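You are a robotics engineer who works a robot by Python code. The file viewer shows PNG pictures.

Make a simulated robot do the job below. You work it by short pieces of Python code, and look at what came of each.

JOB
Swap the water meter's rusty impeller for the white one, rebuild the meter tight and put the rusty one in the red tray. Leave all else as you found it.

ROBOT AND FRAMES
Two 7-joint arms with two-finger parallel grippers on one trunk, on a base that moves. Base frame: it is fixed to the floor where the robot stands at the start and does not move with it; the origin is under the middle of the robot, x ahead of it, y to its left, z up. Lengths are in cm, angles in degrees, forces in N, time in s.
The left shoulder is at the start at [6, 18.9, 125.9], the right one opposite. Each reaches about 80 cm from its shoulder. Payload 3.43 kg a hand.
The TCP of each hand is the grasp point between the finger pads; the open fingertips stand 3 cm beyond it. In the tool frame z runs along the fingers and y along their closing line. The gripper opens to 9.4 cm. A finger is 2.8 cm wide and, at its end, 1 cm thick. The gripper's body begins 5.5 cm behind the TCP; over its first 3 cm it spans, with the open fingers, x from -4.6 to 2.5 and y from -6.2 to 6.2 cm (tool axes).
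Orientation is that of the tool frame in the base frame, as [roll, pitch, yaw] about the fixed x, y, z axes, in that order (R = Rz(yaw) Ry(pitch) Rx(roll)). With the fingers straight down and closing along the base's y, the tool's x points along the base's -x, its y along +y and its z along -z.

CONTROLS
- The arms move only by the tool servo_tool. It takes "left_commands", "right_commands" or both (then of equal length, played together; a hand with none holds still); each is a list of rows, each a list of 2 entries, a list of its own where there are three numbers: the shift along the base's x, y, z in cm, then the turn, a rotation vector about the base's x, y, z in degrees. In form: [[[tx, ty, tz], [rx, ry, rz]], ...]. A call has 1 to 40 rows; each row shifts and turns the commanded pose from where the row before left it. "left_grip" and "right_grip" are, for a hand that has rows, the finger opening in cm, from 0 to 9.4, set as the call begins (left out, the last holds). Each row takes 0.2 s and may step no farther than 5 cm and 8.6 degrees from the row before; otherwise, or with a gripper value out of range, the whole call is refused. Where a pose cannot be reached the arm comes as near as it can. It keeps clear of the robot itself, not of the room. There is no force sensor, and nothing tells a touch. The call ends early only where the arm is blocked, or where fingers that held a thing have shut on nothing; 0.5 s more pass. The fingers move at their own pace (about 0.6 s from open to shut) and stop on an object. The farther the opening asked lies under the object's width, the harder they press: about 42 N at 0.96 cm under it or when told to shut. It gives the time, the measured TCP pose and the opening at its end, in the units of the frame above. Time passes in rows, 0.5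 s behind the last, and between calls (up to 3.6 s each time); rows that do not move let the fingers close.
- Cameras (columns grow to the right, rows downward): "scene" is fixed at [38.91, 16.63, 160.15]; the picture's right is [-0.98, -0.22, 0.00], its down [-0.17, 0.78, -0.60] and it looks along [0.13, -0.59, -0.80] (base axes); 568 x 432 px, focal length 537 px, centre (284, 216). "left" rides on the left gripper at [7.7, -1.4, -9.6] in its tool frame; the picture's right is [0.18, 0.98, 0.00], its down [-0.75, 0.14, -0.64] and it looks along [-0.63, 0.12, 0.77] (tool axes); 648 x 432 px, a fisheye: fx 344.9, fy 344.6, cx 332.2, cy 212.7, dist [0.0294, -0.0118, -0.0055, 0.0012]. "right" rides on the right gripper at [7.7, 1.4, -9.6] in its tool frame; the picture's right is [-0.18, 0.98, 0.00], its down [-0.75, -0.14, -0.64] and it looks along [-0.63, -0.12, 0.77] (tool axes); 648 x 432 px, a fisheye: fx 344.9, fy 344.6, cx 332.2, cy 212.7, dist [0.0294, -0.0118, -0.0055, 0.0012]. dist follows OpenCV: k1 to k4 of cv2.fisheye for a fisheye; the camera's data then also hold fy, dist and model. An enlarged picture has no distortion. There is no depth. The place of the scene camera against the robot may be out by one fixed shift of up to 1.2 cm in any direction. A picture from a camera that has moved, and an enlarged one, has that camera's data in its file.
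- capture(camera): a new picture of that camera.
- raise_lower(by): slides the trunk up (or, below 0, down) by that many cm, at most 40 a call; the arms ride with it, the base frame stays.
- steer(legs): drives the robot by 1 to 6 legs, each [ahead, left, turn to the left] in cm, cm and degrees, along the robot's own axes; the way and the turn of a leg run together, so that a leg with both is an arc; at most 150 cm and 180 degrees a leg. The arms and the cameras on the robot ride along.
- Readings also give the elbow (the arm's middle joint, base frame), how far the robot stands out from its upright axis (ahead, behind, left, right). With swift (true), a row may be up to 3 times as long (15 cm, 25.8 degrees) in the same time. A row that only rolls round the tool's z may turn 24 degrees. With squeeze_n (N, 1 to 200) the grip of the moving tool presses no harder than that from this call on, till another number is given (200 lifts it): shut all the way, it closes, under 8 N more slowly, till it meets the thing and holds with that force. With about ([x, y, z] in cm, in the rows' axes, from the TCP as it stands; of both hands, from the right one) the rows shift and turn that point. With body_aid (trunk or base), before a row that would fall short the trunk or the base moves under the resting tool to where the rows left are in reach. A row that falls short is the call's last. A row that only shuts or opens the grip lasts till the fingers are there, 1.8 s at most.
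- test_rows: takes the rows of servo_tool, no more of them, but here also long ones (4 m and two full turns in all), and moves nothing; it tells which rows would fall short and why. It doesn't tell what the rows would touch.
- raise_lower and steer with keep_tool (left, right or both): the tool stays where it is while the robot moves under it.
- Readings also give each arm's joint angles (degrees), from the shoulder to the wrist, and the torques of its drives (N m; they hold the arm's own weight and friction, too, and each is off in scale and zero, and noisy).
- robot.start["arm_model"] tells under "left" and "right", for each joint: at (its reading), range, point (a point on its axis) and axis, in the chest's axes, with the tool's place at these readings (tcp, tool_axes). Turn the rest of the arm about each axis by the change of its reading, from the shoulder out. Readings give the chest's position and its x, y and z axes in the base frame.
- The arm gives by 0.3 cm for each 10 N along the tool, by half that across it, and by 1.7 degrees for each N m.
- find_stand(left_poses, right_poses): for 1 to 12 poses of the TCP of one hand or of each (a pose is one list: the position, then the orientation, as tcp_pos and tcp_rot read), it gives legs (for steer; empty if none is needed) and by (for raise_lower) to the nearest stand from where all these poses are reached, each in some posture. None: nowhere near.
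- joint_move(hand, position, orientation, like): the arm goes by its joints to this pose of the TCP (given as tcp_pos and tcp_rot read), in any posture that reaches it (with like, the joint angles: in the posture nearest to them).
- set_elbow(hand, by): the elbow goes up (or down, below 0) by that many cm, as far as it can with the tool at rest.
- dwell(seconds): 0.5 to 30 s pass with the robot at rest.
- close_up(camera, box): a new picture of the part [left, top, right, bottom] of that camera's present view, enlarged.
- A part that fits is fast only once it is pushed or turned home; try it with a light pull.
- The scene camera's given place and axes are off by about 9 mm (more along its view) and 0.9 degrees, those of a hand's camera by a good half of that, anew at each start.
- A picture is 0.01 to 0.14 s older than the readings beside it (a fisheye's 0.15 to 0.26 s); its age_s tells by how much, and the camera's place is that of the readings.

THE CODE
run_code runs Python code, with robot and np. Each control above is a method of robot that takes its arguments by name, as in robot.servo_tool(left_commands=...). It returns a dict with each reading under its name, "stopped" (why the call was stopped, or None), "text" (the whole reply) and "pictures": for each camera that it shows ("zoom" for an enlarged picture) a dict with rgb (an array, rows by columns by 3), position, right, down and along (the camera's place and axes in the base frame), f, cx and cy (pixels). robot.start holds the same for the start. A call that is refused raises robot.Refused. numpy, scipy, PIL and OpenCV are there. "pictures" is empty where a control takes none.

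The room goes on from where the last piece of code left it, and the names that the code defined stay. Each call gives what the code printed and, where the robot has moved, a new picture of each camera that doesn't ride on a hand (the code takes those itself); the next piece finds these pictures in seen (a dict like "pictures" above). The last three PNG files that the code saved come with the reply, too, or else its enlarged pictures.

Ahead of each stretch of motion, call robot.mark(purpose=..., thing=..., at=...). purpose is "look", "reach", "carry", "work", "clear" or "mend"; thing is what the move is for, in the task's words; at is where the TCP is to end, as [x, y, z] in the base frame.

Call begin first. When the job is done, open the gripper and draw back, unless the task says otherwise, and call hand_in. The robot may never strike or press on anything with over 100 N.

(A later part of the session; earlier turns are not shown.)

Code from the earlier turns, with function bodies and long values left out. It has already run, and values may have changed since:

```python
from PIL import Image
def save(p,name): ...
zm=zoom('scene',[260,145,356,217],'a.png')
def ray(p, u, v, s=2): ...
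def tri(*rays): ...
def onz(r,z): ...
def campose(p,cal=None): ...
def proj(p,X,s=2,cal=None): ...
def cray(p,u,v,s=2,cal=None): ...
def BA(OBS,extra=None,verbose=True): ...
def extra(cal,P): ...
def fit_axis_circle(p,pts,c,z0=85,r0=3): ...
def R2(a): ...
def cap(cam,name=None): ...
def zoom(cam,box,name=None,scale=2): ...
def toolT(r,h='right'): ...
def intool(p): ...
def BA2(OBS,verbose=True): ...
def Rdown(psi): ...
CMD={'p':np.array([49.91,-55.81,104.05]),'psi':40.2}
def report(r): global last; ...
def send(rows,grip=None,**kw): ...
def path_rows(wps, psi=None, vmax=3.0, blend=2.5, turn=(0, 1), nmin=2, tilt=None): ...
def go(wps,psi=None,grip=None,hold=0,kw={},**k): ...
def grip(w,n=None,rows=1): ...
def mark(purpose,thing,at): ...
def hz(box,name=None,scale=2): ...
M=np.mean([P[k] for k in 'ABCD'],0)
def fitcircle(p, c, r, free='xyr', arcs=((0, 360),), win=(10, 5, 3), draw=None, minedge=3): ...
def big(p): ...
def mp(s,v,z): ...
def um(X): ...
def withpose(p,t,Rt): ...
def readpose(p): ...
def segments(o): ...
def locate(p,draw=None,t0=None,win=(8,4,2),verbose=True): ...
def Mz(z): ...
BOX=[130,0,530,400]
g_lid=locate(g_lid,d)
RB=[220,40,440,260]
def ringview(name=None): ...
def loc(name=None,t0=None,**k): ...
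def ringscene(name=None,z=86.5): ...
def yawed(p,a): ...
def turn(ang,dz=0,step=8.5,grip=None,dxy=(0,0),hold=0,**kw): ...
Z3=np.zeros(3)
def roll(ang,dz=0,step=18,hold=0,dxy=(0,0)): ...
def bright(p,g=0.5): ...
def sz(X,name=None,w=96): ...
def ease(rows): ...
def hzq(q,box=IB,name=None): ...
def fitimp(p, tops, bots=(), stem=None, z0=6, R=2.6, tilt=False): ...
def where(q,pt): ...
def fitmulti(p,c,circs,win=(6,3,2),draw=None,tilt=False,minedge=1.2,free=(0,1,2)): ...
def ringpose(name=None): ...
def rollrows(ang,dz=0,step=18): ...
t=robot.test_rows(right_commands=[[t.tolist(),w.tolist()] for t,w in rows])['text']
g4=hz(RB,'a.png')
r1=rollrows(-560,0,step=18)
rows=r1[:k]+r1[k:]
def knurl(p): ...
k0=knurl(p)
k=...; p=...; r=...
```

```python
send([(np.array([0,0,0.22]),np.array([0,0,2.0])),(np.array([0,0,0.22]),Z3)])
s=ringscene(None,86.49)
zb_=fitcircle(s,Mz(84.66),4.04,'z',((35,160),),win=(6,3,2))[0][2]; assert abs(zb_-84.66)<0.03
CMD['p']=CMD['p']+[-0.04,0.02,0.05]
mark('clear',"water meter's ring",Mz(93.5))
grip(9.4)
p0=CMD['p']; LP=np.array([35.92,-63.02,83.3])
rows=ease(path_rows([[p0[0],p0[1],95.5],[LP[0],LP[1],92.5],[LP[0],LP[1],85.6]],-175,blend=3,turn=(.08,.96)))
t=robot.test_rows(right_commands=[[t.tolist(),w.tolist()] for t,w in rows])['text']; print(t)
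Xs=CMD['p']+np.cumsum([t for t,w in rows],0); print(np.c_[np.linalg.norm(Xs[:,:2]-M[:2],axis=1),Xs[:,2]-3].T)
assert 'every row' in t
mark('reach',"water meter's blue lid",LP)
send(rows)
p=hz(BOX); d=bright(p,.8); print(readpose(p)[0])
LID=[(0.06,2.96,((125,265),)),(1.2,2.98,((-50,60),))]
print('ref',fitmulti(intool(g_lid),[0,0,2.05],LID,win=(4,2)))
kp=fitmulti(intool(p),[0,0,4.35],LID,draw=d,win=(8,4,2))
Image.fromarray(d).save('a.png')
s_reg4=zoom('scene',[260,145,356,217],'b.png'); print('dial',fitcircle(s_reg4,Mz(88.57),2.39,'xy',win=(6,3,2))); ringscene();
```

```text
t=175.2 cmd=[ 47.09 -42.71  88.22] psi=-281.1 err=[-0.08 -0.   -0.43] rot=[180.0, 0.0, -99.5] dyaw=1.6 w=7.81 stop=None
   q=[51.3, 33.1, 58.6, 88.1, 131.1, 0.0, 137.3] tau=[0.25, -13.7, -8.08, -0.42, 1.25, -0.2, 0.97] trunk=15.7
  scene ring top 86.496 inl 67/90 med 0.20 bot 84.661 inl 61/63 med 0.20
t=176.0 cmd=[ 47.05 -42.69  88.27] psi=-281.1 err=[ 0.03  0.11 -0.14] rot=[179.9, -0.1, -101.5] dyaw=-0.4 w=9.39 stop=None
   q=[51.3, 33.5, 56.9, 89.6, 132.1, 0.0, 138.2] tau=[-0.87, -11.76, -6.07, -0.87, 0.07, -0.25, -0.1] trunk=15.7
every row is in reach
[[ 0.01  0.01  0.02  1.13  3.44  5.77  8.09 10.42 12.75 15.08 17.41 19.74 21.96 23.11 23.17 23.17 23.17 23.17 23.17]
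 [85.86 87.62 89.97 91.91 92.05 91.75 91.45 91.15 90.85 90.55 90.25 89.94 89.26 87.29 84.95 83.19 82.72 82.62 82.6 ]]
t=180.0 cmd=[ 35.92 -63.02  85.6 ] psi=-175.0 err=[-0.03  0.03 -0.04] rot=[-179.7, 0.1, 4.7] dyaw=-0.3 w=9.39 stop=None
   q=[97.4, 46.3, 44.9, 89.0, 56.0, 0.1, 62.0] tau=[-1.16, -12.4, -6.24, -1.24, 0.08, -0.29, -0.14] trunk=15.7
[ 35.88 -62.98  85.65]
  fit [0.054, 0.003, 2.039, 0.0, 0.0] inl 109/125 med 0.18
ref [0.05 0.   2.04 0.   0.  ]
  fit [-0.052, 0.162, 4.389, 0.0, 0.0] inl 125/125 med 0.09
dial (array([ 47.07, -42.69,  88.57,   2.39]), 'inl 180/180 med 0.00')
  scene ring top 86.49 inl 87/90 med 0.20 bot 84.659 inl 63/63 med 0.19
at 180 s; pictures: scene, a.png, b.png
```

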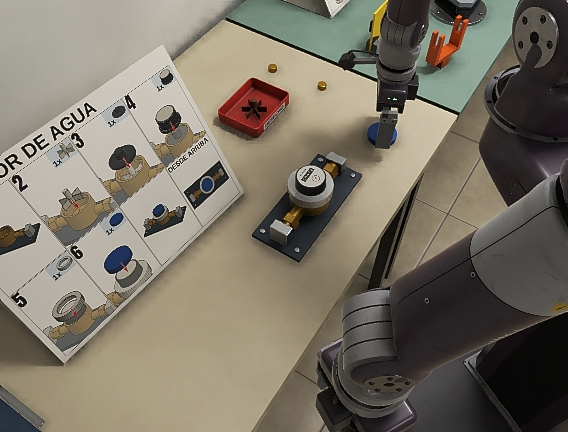

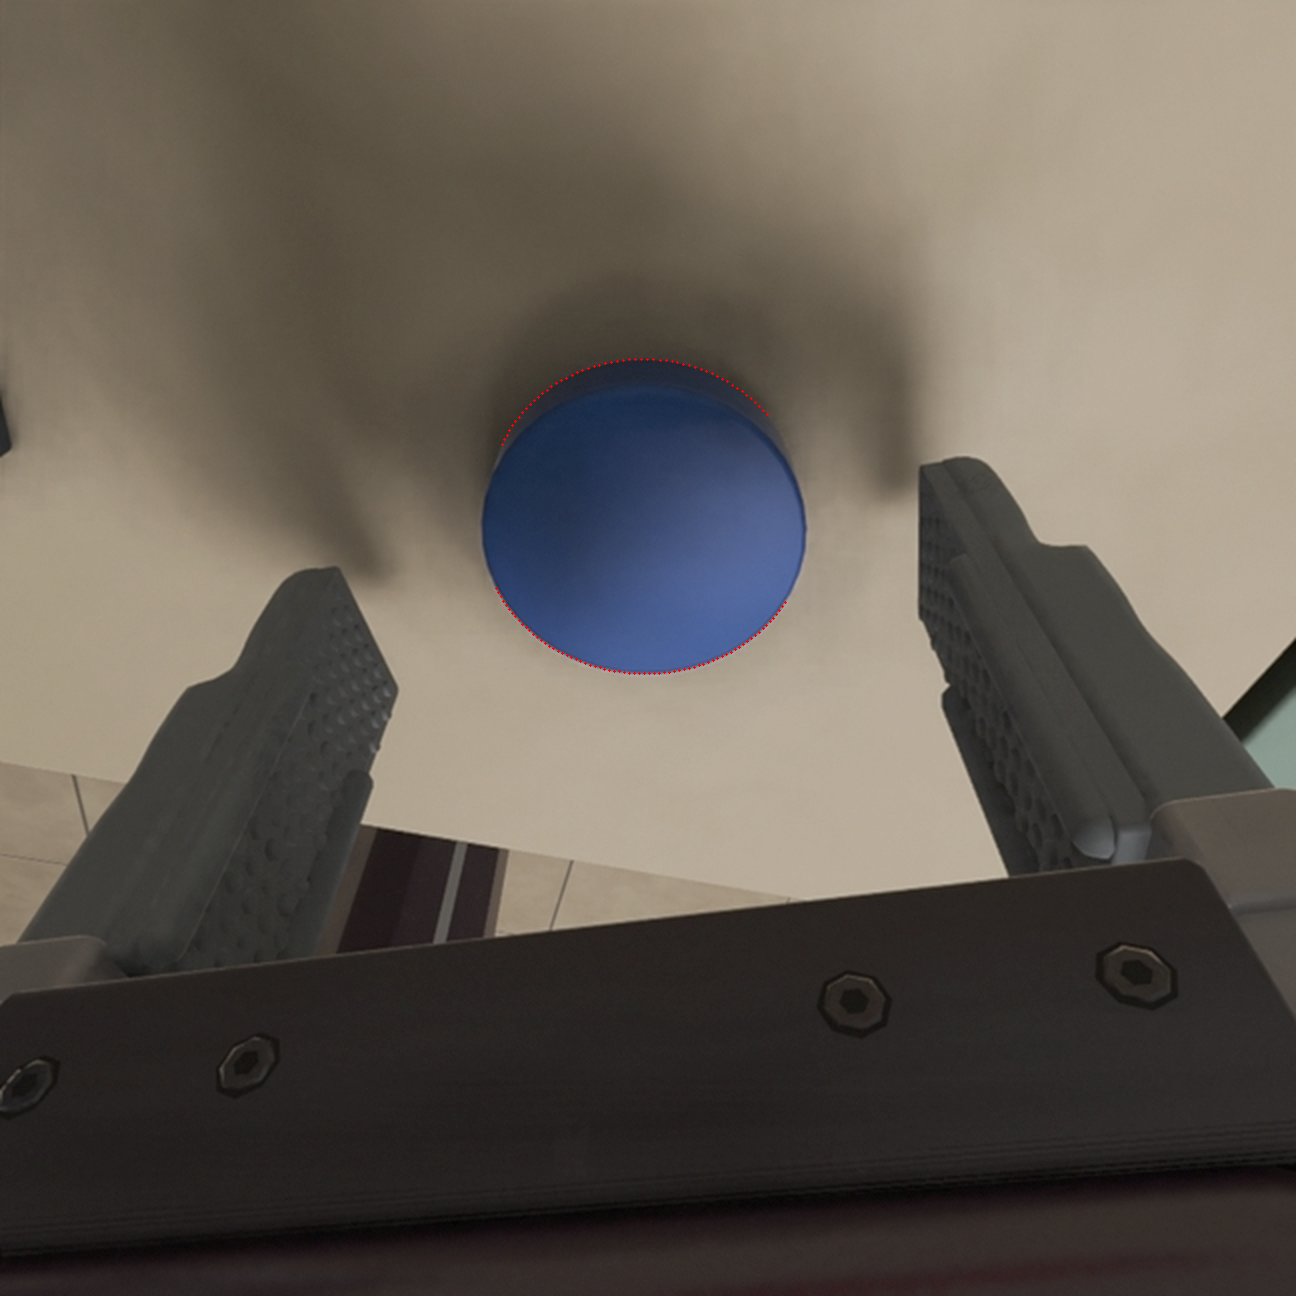

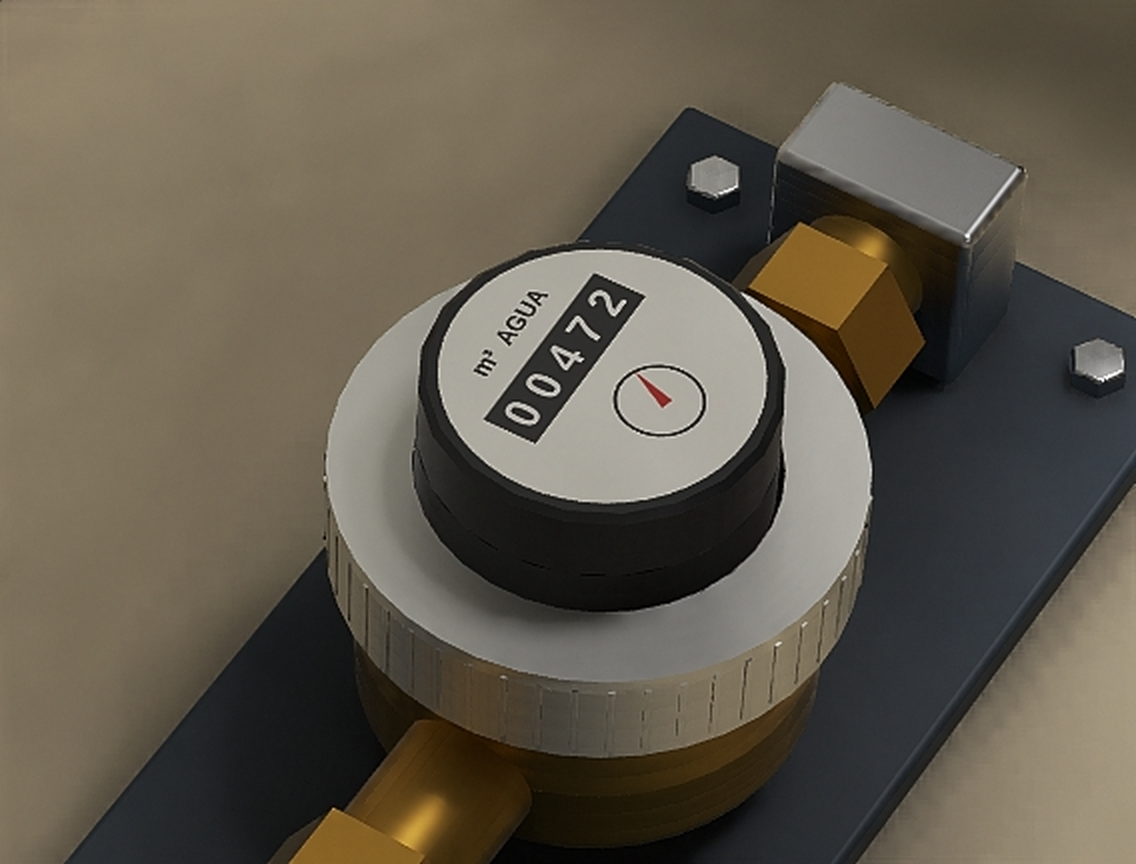

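```python
go([CMD['p']+Rdown(-175).apply(kp[:3]-[0.03,0,2.02])],vmax=1.1,grip=7.2)
grip(0,30)
p=hz(BOX); LT=fitmulti(intool(p),[0,0,2.02],LID,win=(8,4,2))
LB=LT[:3]+[0,0,1.2]; off=-Rdown(-175).apply(LB); p0=CMD['p']
rows=ease(path_rows([[p0[0],p0[1],94],Mz(92.5)+off,Mz(88.95)+off],None,blend=3,vmax=3.2))
t=robot.test_rows(right_commands=[[t.tolist(),w.tolist()] for t,w in rows])['text']; print(t)
assert 'every row' in t
mark('carry',"water meter's blue lid",Mz(87.57)+off)
send(rows)
def lidpose(n1=None,n2=None):
    q=loc(); d=bright(q,.6); L=fitmulti(intool(q),LT[:3],LID,draw=d,win=(3,2)); X=where(q,LB)
    if n1: Image.fromarray(d).save(n1)
    s=zoom('scene',[260,145,356,217],n2)
    a=fitcircle(s,X+[0,0,1.2],2.95,'xz',((-55,8),(188,235)),win=(5,3,2)); print('   scene x, bottom z',(a[0][0]-M[0]+.015).round(3),(a[0][2]-1.2).round(3),a[1])
    return np.array([a[0][0]+.015,X[1],X[2]])
X=lidpose('a.png','b.png')
```

```text
t=181.2 cmd=[ 35.85 -63.19  83.23] psi=-175.0 err=[-0.09 -0.09 -0.12] rot=[-179.6, 0.2, 4.7] dyaw=-0.3 w=7.2 stop=None
   q=[97.9, 50.4, 46.7, 83.1, 55.8, 0.1, 61.7] tau=[-1.25, -12.38, -6.18, -1.14, 0.02, -0.29, -0.11] trunk=15.7
t=182.6 cmd=[ 35.85 -63.19  83.23] psi=-175.0 err=[-0.08 -0.04 -0.07] rot=[-179.9, 0.3, 4.9] dyaw=-0.1 w=5.84 stop=None
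   q=[97.7, 49.8, 47.7, 82.8, 55.9, -0.2, 61.8] tau=[-0.93, -12.7, -5.93, -1.26, -0.01, -0.29, -0.15] trunk=15.7
  fit [0.027, 0.003, 1.982, 0.0, 0.0] inl 120/125 med 0.10
every row is in reach
t=185.9 cmd=[ 47.02 -42.69  92.13] psi=-175.0 err=[-0.17  0.01 -0.12] rot=[-179.9, 0.2, 4.9] dyaw=-0.1 w=5.84 stop=None
   q=[51.5, 31.9, 45.6, 102.5, 79.4, 0.1, 84.4] tau=[-0.86, -11.34, -6.54, -1.51, -0.05, -0.35, -0.15] trunk=15.7
tcp [ 46.86 -42.69  92.11] tip-M [-0.2   0.01] vs read [-0.06  0.03  0.2  -0.02  0.02 -0.04] rpy [-179.82    0.3     4.73] inl 137/224 med 0.23
  fit [0.033, 0.005, 1.983, 0.0, 0.0] inl 120/125 med 0.09
   part vs axis [-0.177, 0.008] z 88.93
   scene x, bottom z -0.078 88.899 inl 43/56 med 0.17
at 186 s; pictures: scene, a.png, b.png
```

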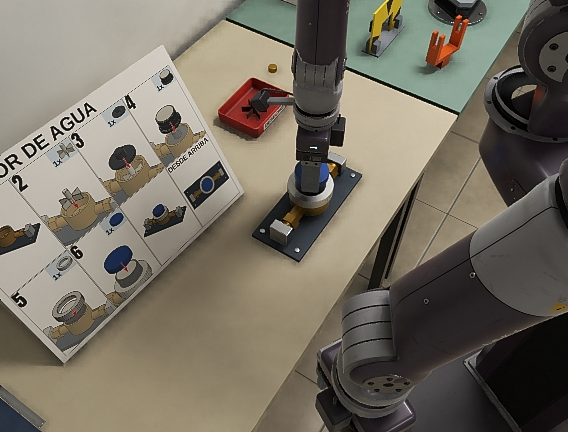

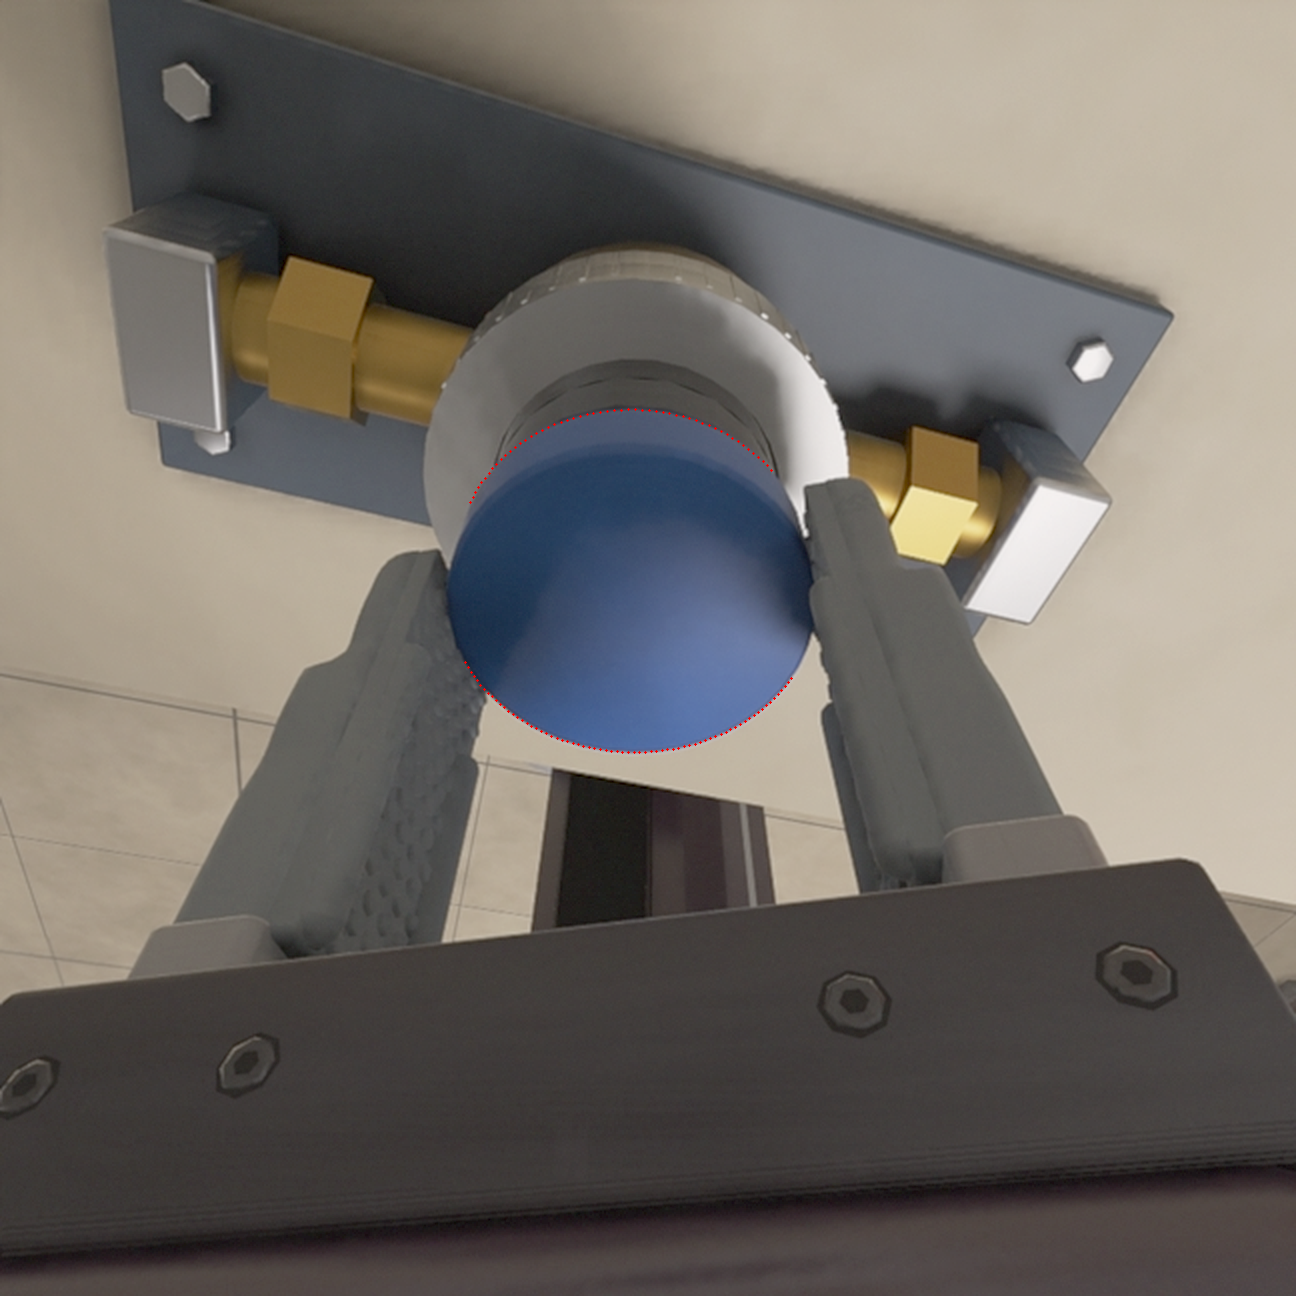

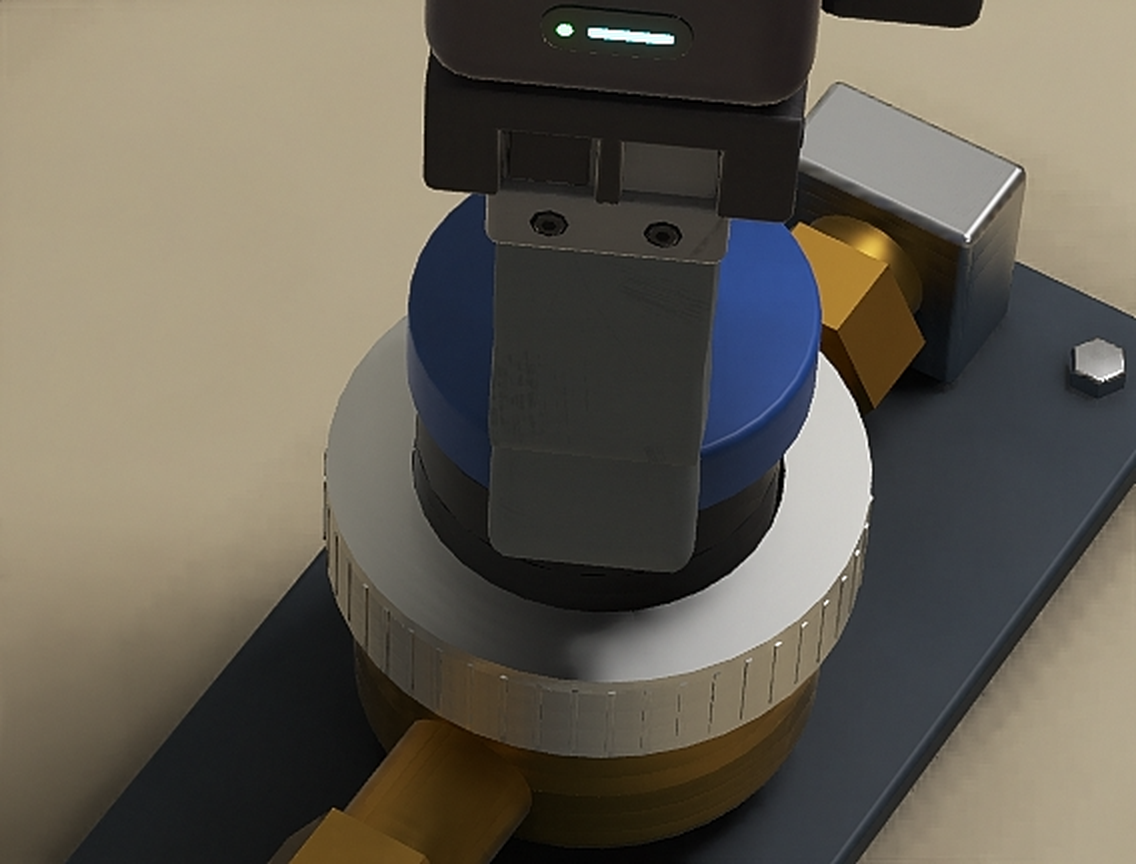

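```python
send([(np.array([0.12,-0.005,-0.15]),Z3)]+[(np.array([0,0,-dz]),Z3) for dz in (0.25,0.35,0.35,0.22,0.06,0.02)])
X=lidpose('a.png','b.png')
```

```text
t=187.5 cmd=[ 47.14 -42.7   90.73] psi=-175.0 err=[-0.15  0.07  0.03] rot=[-179.9, 0.1, 4.8] dyaw=-0.2 w=5.84 stop=None
   q=[51.4, 32.9, 48.5, 98.7, 79.5, 0.0, 84.4] tau=[-1.26, -9.34, -5.03, -0.68, 0.07, 0.04, -0.12] trunk=15.7
tcp [ 47.07 -42.71  90.86] tip-M [ 0.01 -0.02] vs read [ 0.01 -0.06 -0.05  0.    0.01  0.01] rpy [179.93   0.19   4.77] inl 115/182 med 0.21
  fit [0.036, 0.004, 1.976, 0.0, 0.0] inl 120/125 med 0.10
   part vs axis [0.039, -0.024] z 87.68
   scene x, bottom z 0.076 87.689 inl 37/56 med 0.21
at 187 s; pictures: scene, a.png, b.png
```

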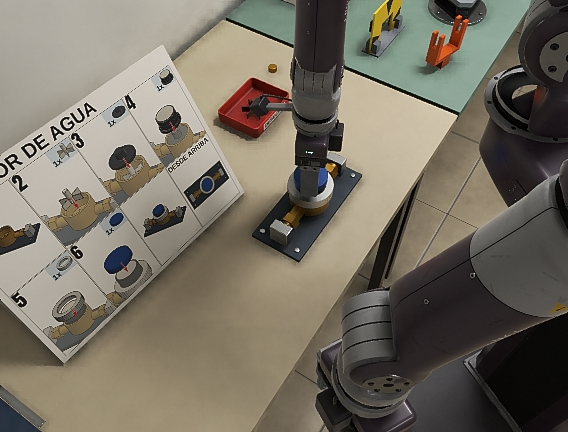

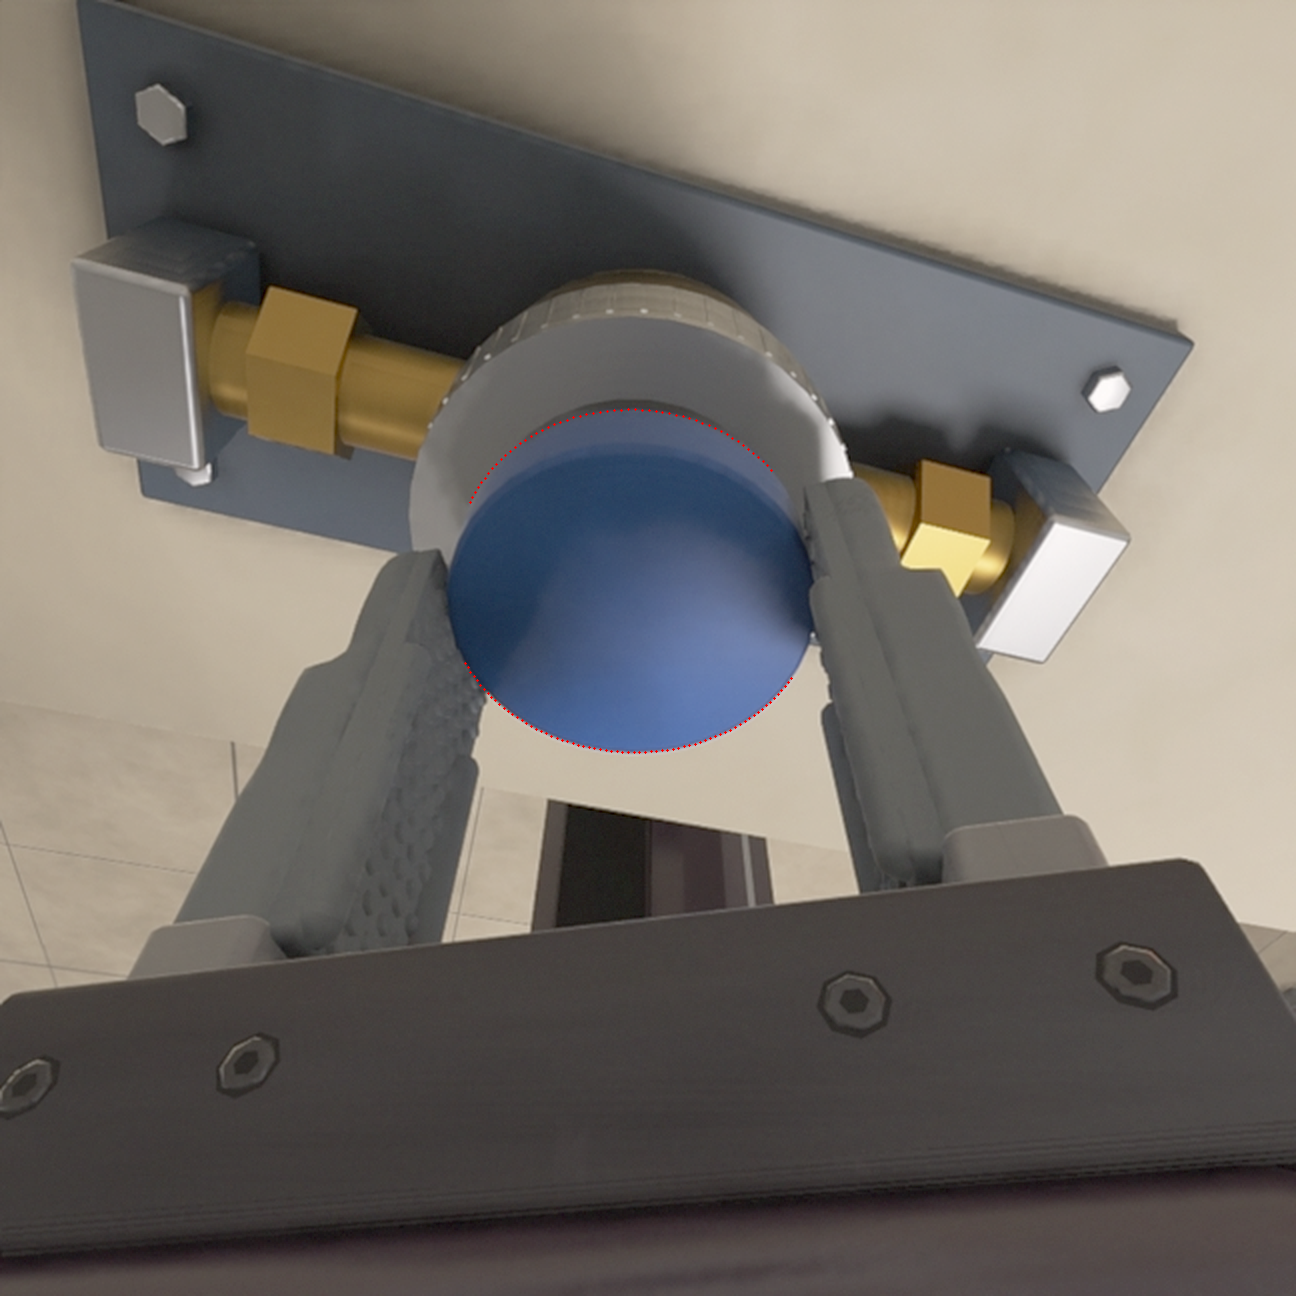

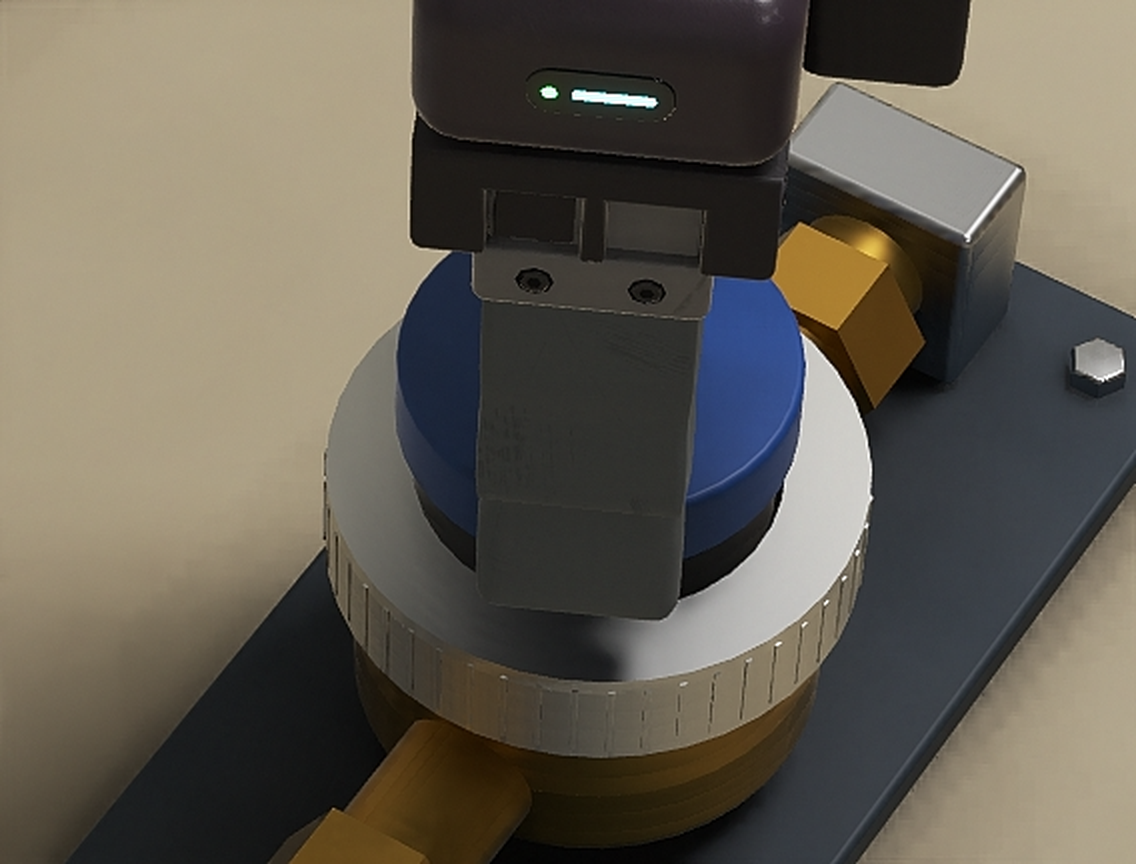

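```python
mark('work',"water meter's blue lid",Mz(90.75))
send([(np.array([-0.04,0.01,-0.15]),Z3),(np.array([0,0,-0.15]),Z3),(np.array([0,0,-0.13]),Z3),(np.array([0,0,-0.02]),Z3)])
X=lidpose('a.png','b.png')
a=fitcircle(zm,Mz(88.77),2.95,'xz',((-55,8),(188,235)),win=(5,3,2)); print('start ref',(a[0][0]-M[0]+.015).round(3),(a[0][2]-1.2).round(3))
```

```text
t=188.3 cmd=[ 47.1  -42.69  90.28] psi=-175.0 err=[-0.05 -0.14  0.48] rot=[-179.8, 0.0, 4.8] dyaw=-0.2 w=5.84 stop=None
   q=[51.5, 32.8, 49.2, 98.0, 79.5, 0.1, 84.4] tau=[-0.61, -6.37, -4.13, -1.55, -0.06, -0.41, -0.15] trunk=15.7
tcp [ 46.99 -42.69  90.75] tip-M [-0.06  0.01] vs read [-0.04  0.1   0.11 -0.03  0.02 -0.05] rpy [-179.95    0.1     4.73] inl 113/182 med 0.21
  fit [0.037, 0.007, 1.97, 0.0, 0.0] inl 120/125 med 0.11
   part vs axis [-0.034, 0.006] z 87.57
   scene x, bottom z 0.001 87.567 inl 35/56 med 0.18
start ref 0.005 87.574
at 188 s; pictures: scene, a.png, b.png
```

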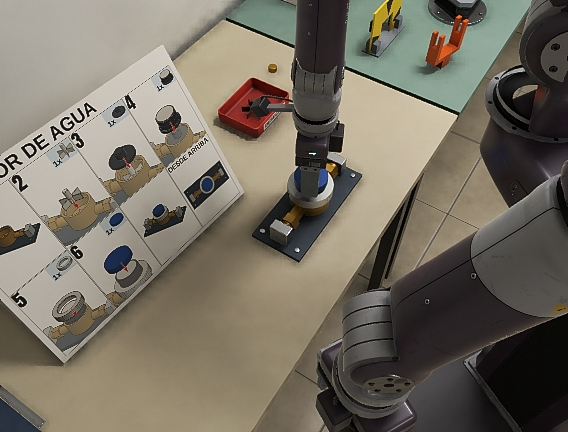

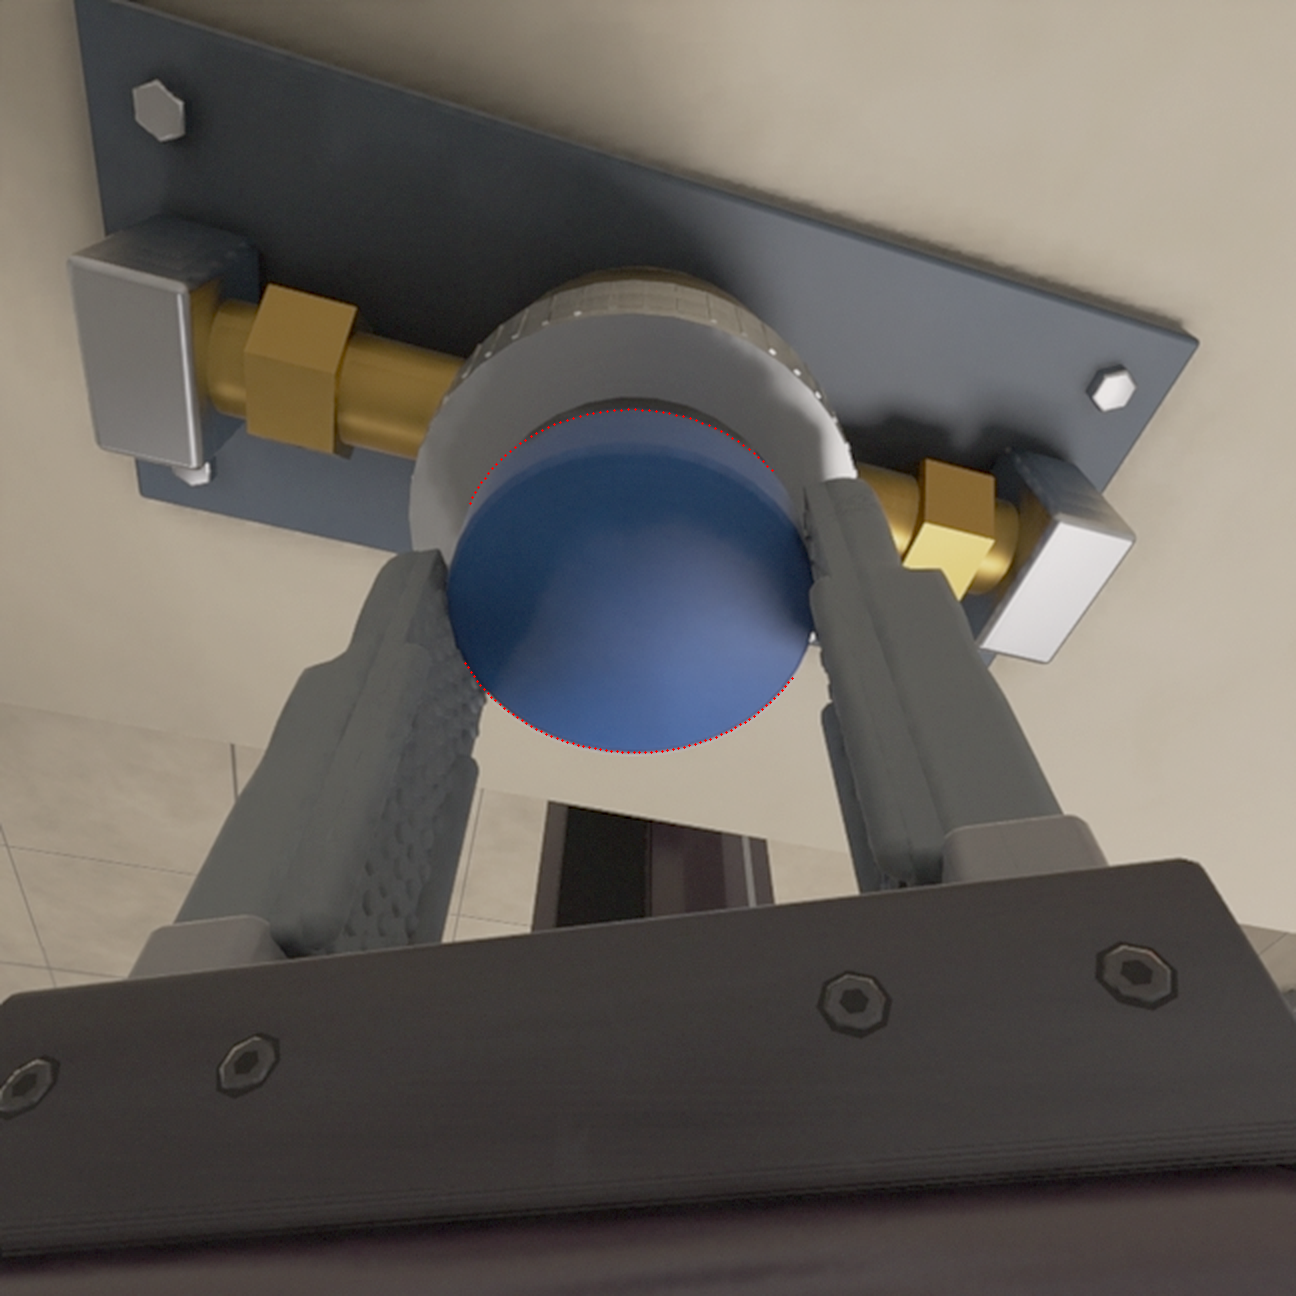

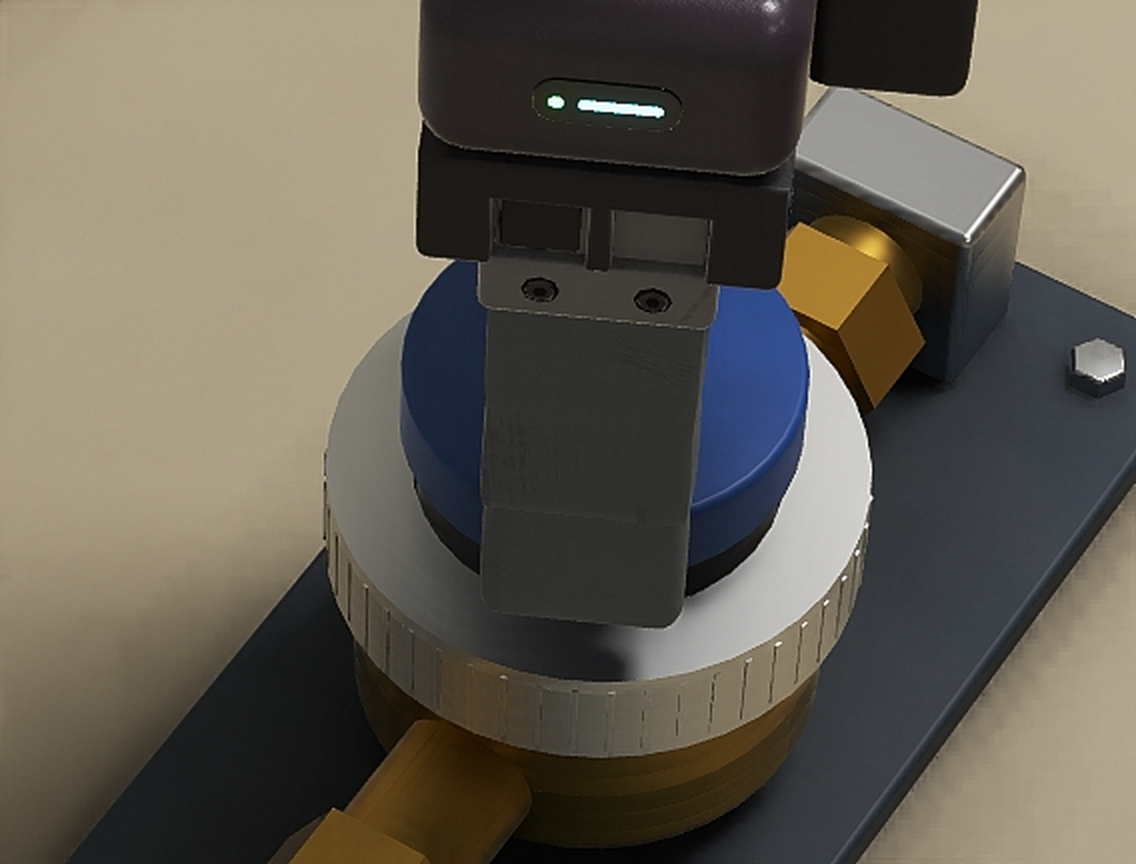

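```python
send([(np.array([0,0,dz]),Z3) for dz in (0.25,0.22,0.14,0.03)])
X=lidpose('a.png','b.png')
```

```text
t=189.3 cmd=[ 47.1  -42.69  90.92] psi=-175.0 err=[-0.1  -0.03 -0.28] rot=[-179.8, 0.1, 4.8] dyaw=-0.2 w=5.84 stop=None
   q=[51.3, 32.0, 49.8, 98.1, 79.6, 0.1, 84.5] tau=[-1.29, -11.49, -7.17, -0.62, -0.03, -0.3, -0.16] trunk=15.7
tcp [ 47.04 -42.63  90.76] tip-M [-0.02  0.06] vs read [ 0.11 -0.04 -0.07 -0.06  0.03 -0.13] rpy [-179.95    0.25    4.76] inl 136/224 med 0.27
  fit [0.037, 0.007, 1.969, 0.0, 0.0] inl 122/125 med 0.10
   part vs axis [0.007, 0.062] z 87.58
   scene x, bottom z 0.012 87.577 inl 36/56 med 0.19
at 189 s; pictures: scene, a.png, b.png
```

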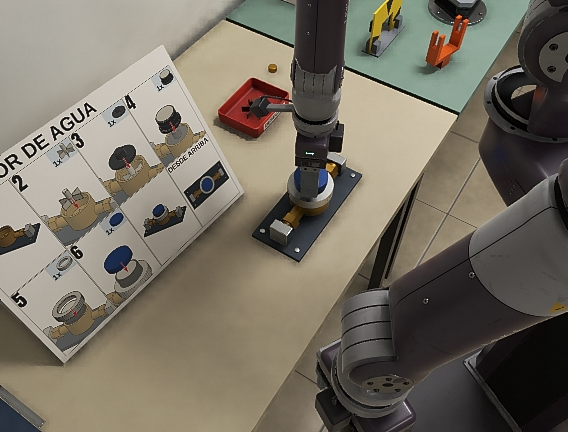

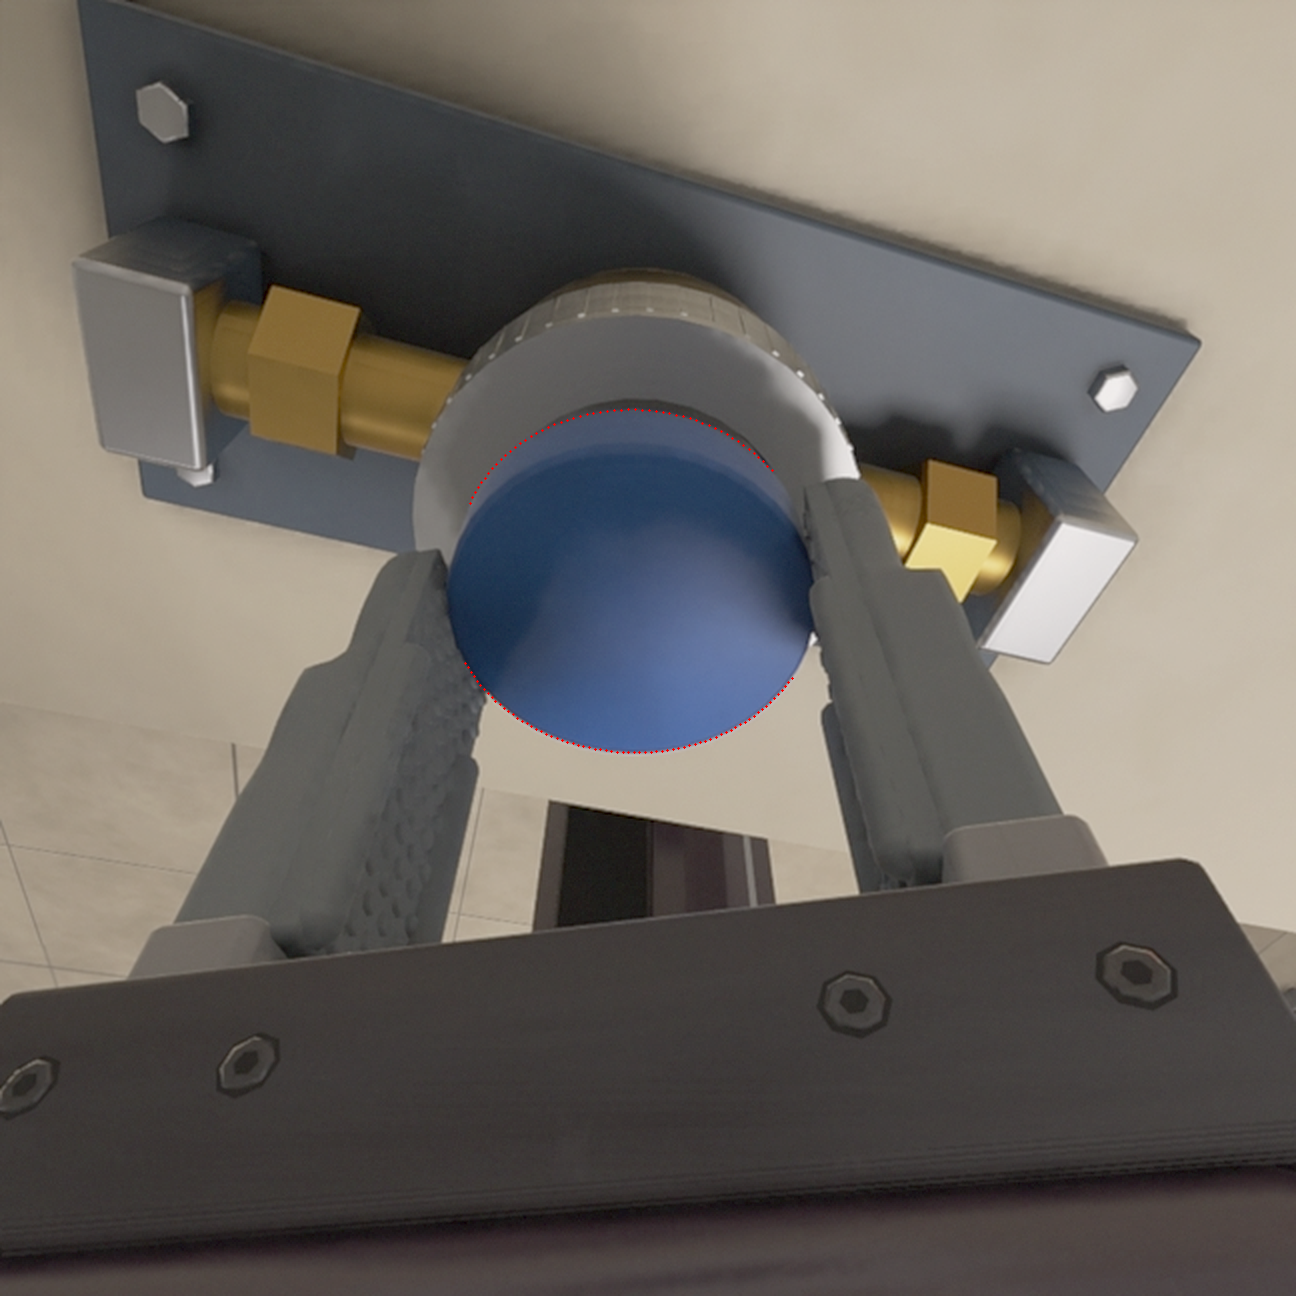

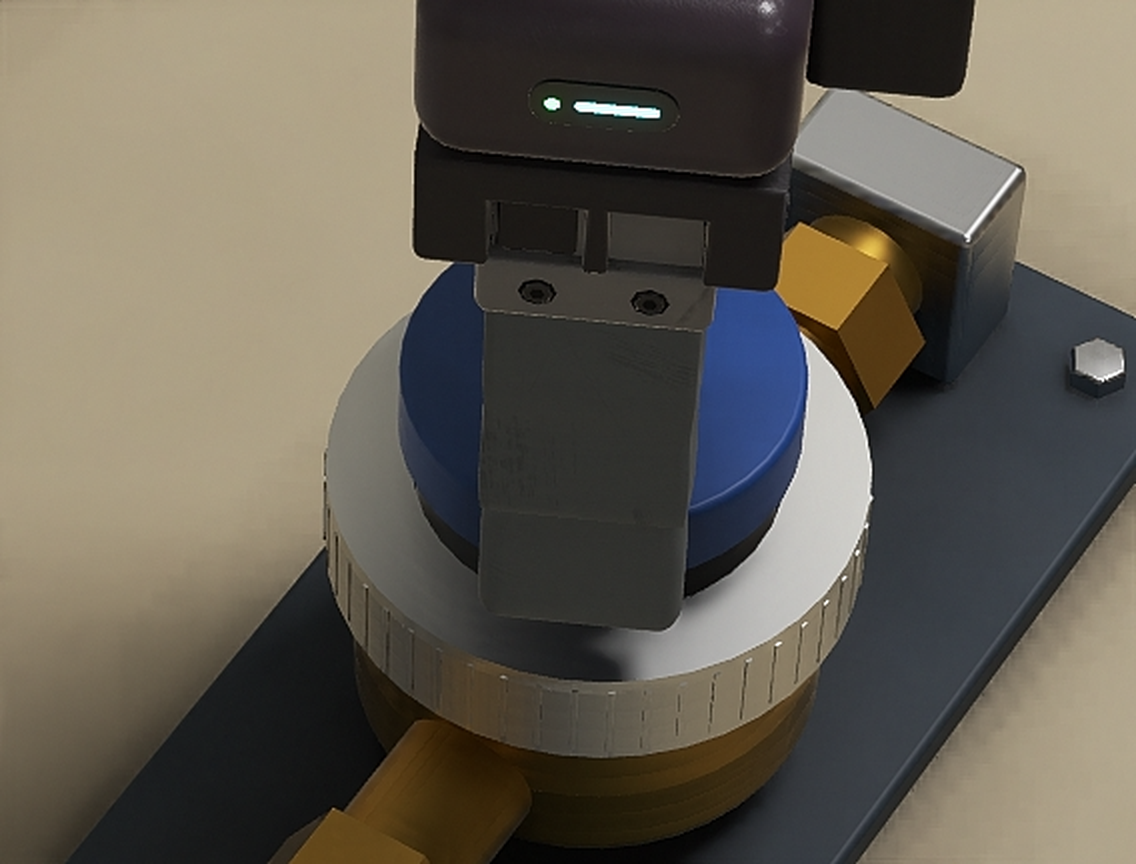

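```python
send([(np.array([0,-0.02,0.09]),Z3),(np.array([0,0,0.02]),Z3)])
X=lidpose('a.png','b.png')
```

```text
t=189.7 cmd=[ 47.1  -42.71  91.03] psi=-175.0 err=[-0.08 -0.02 -0.39] rot=[-179.8, 0.2, 4.8] dyaw=-0.2 w=5.84 stop=None
   q=[51.3, 32.3, 49.4, 98.4, 79.6, 0.1, 84.5] tau=[-0.94, -13.51, -9.51, -1.49, 0.04, -0.49, -0.13] trunk=15.7
tcp [ 47.   -42.61  90.79] tip-M [-0.07  0.09] vs read [ 0.06 -0.   -0.04 -0.04  0.03 -0.11] rpy [-179.91    0.3     4.8 ] inl 139/224 med 0.21
  fit [0.039, 0.008, 1.967, 0.0, 0.0] inl 118/125 med 0.11
   part vs axis [-0.039, 0.09] z 87.61
   scene x, bottom z 0.003 87.613 inl 37/56 med 0.19
at 190 s; pictures: scene, a.png, b.png
```

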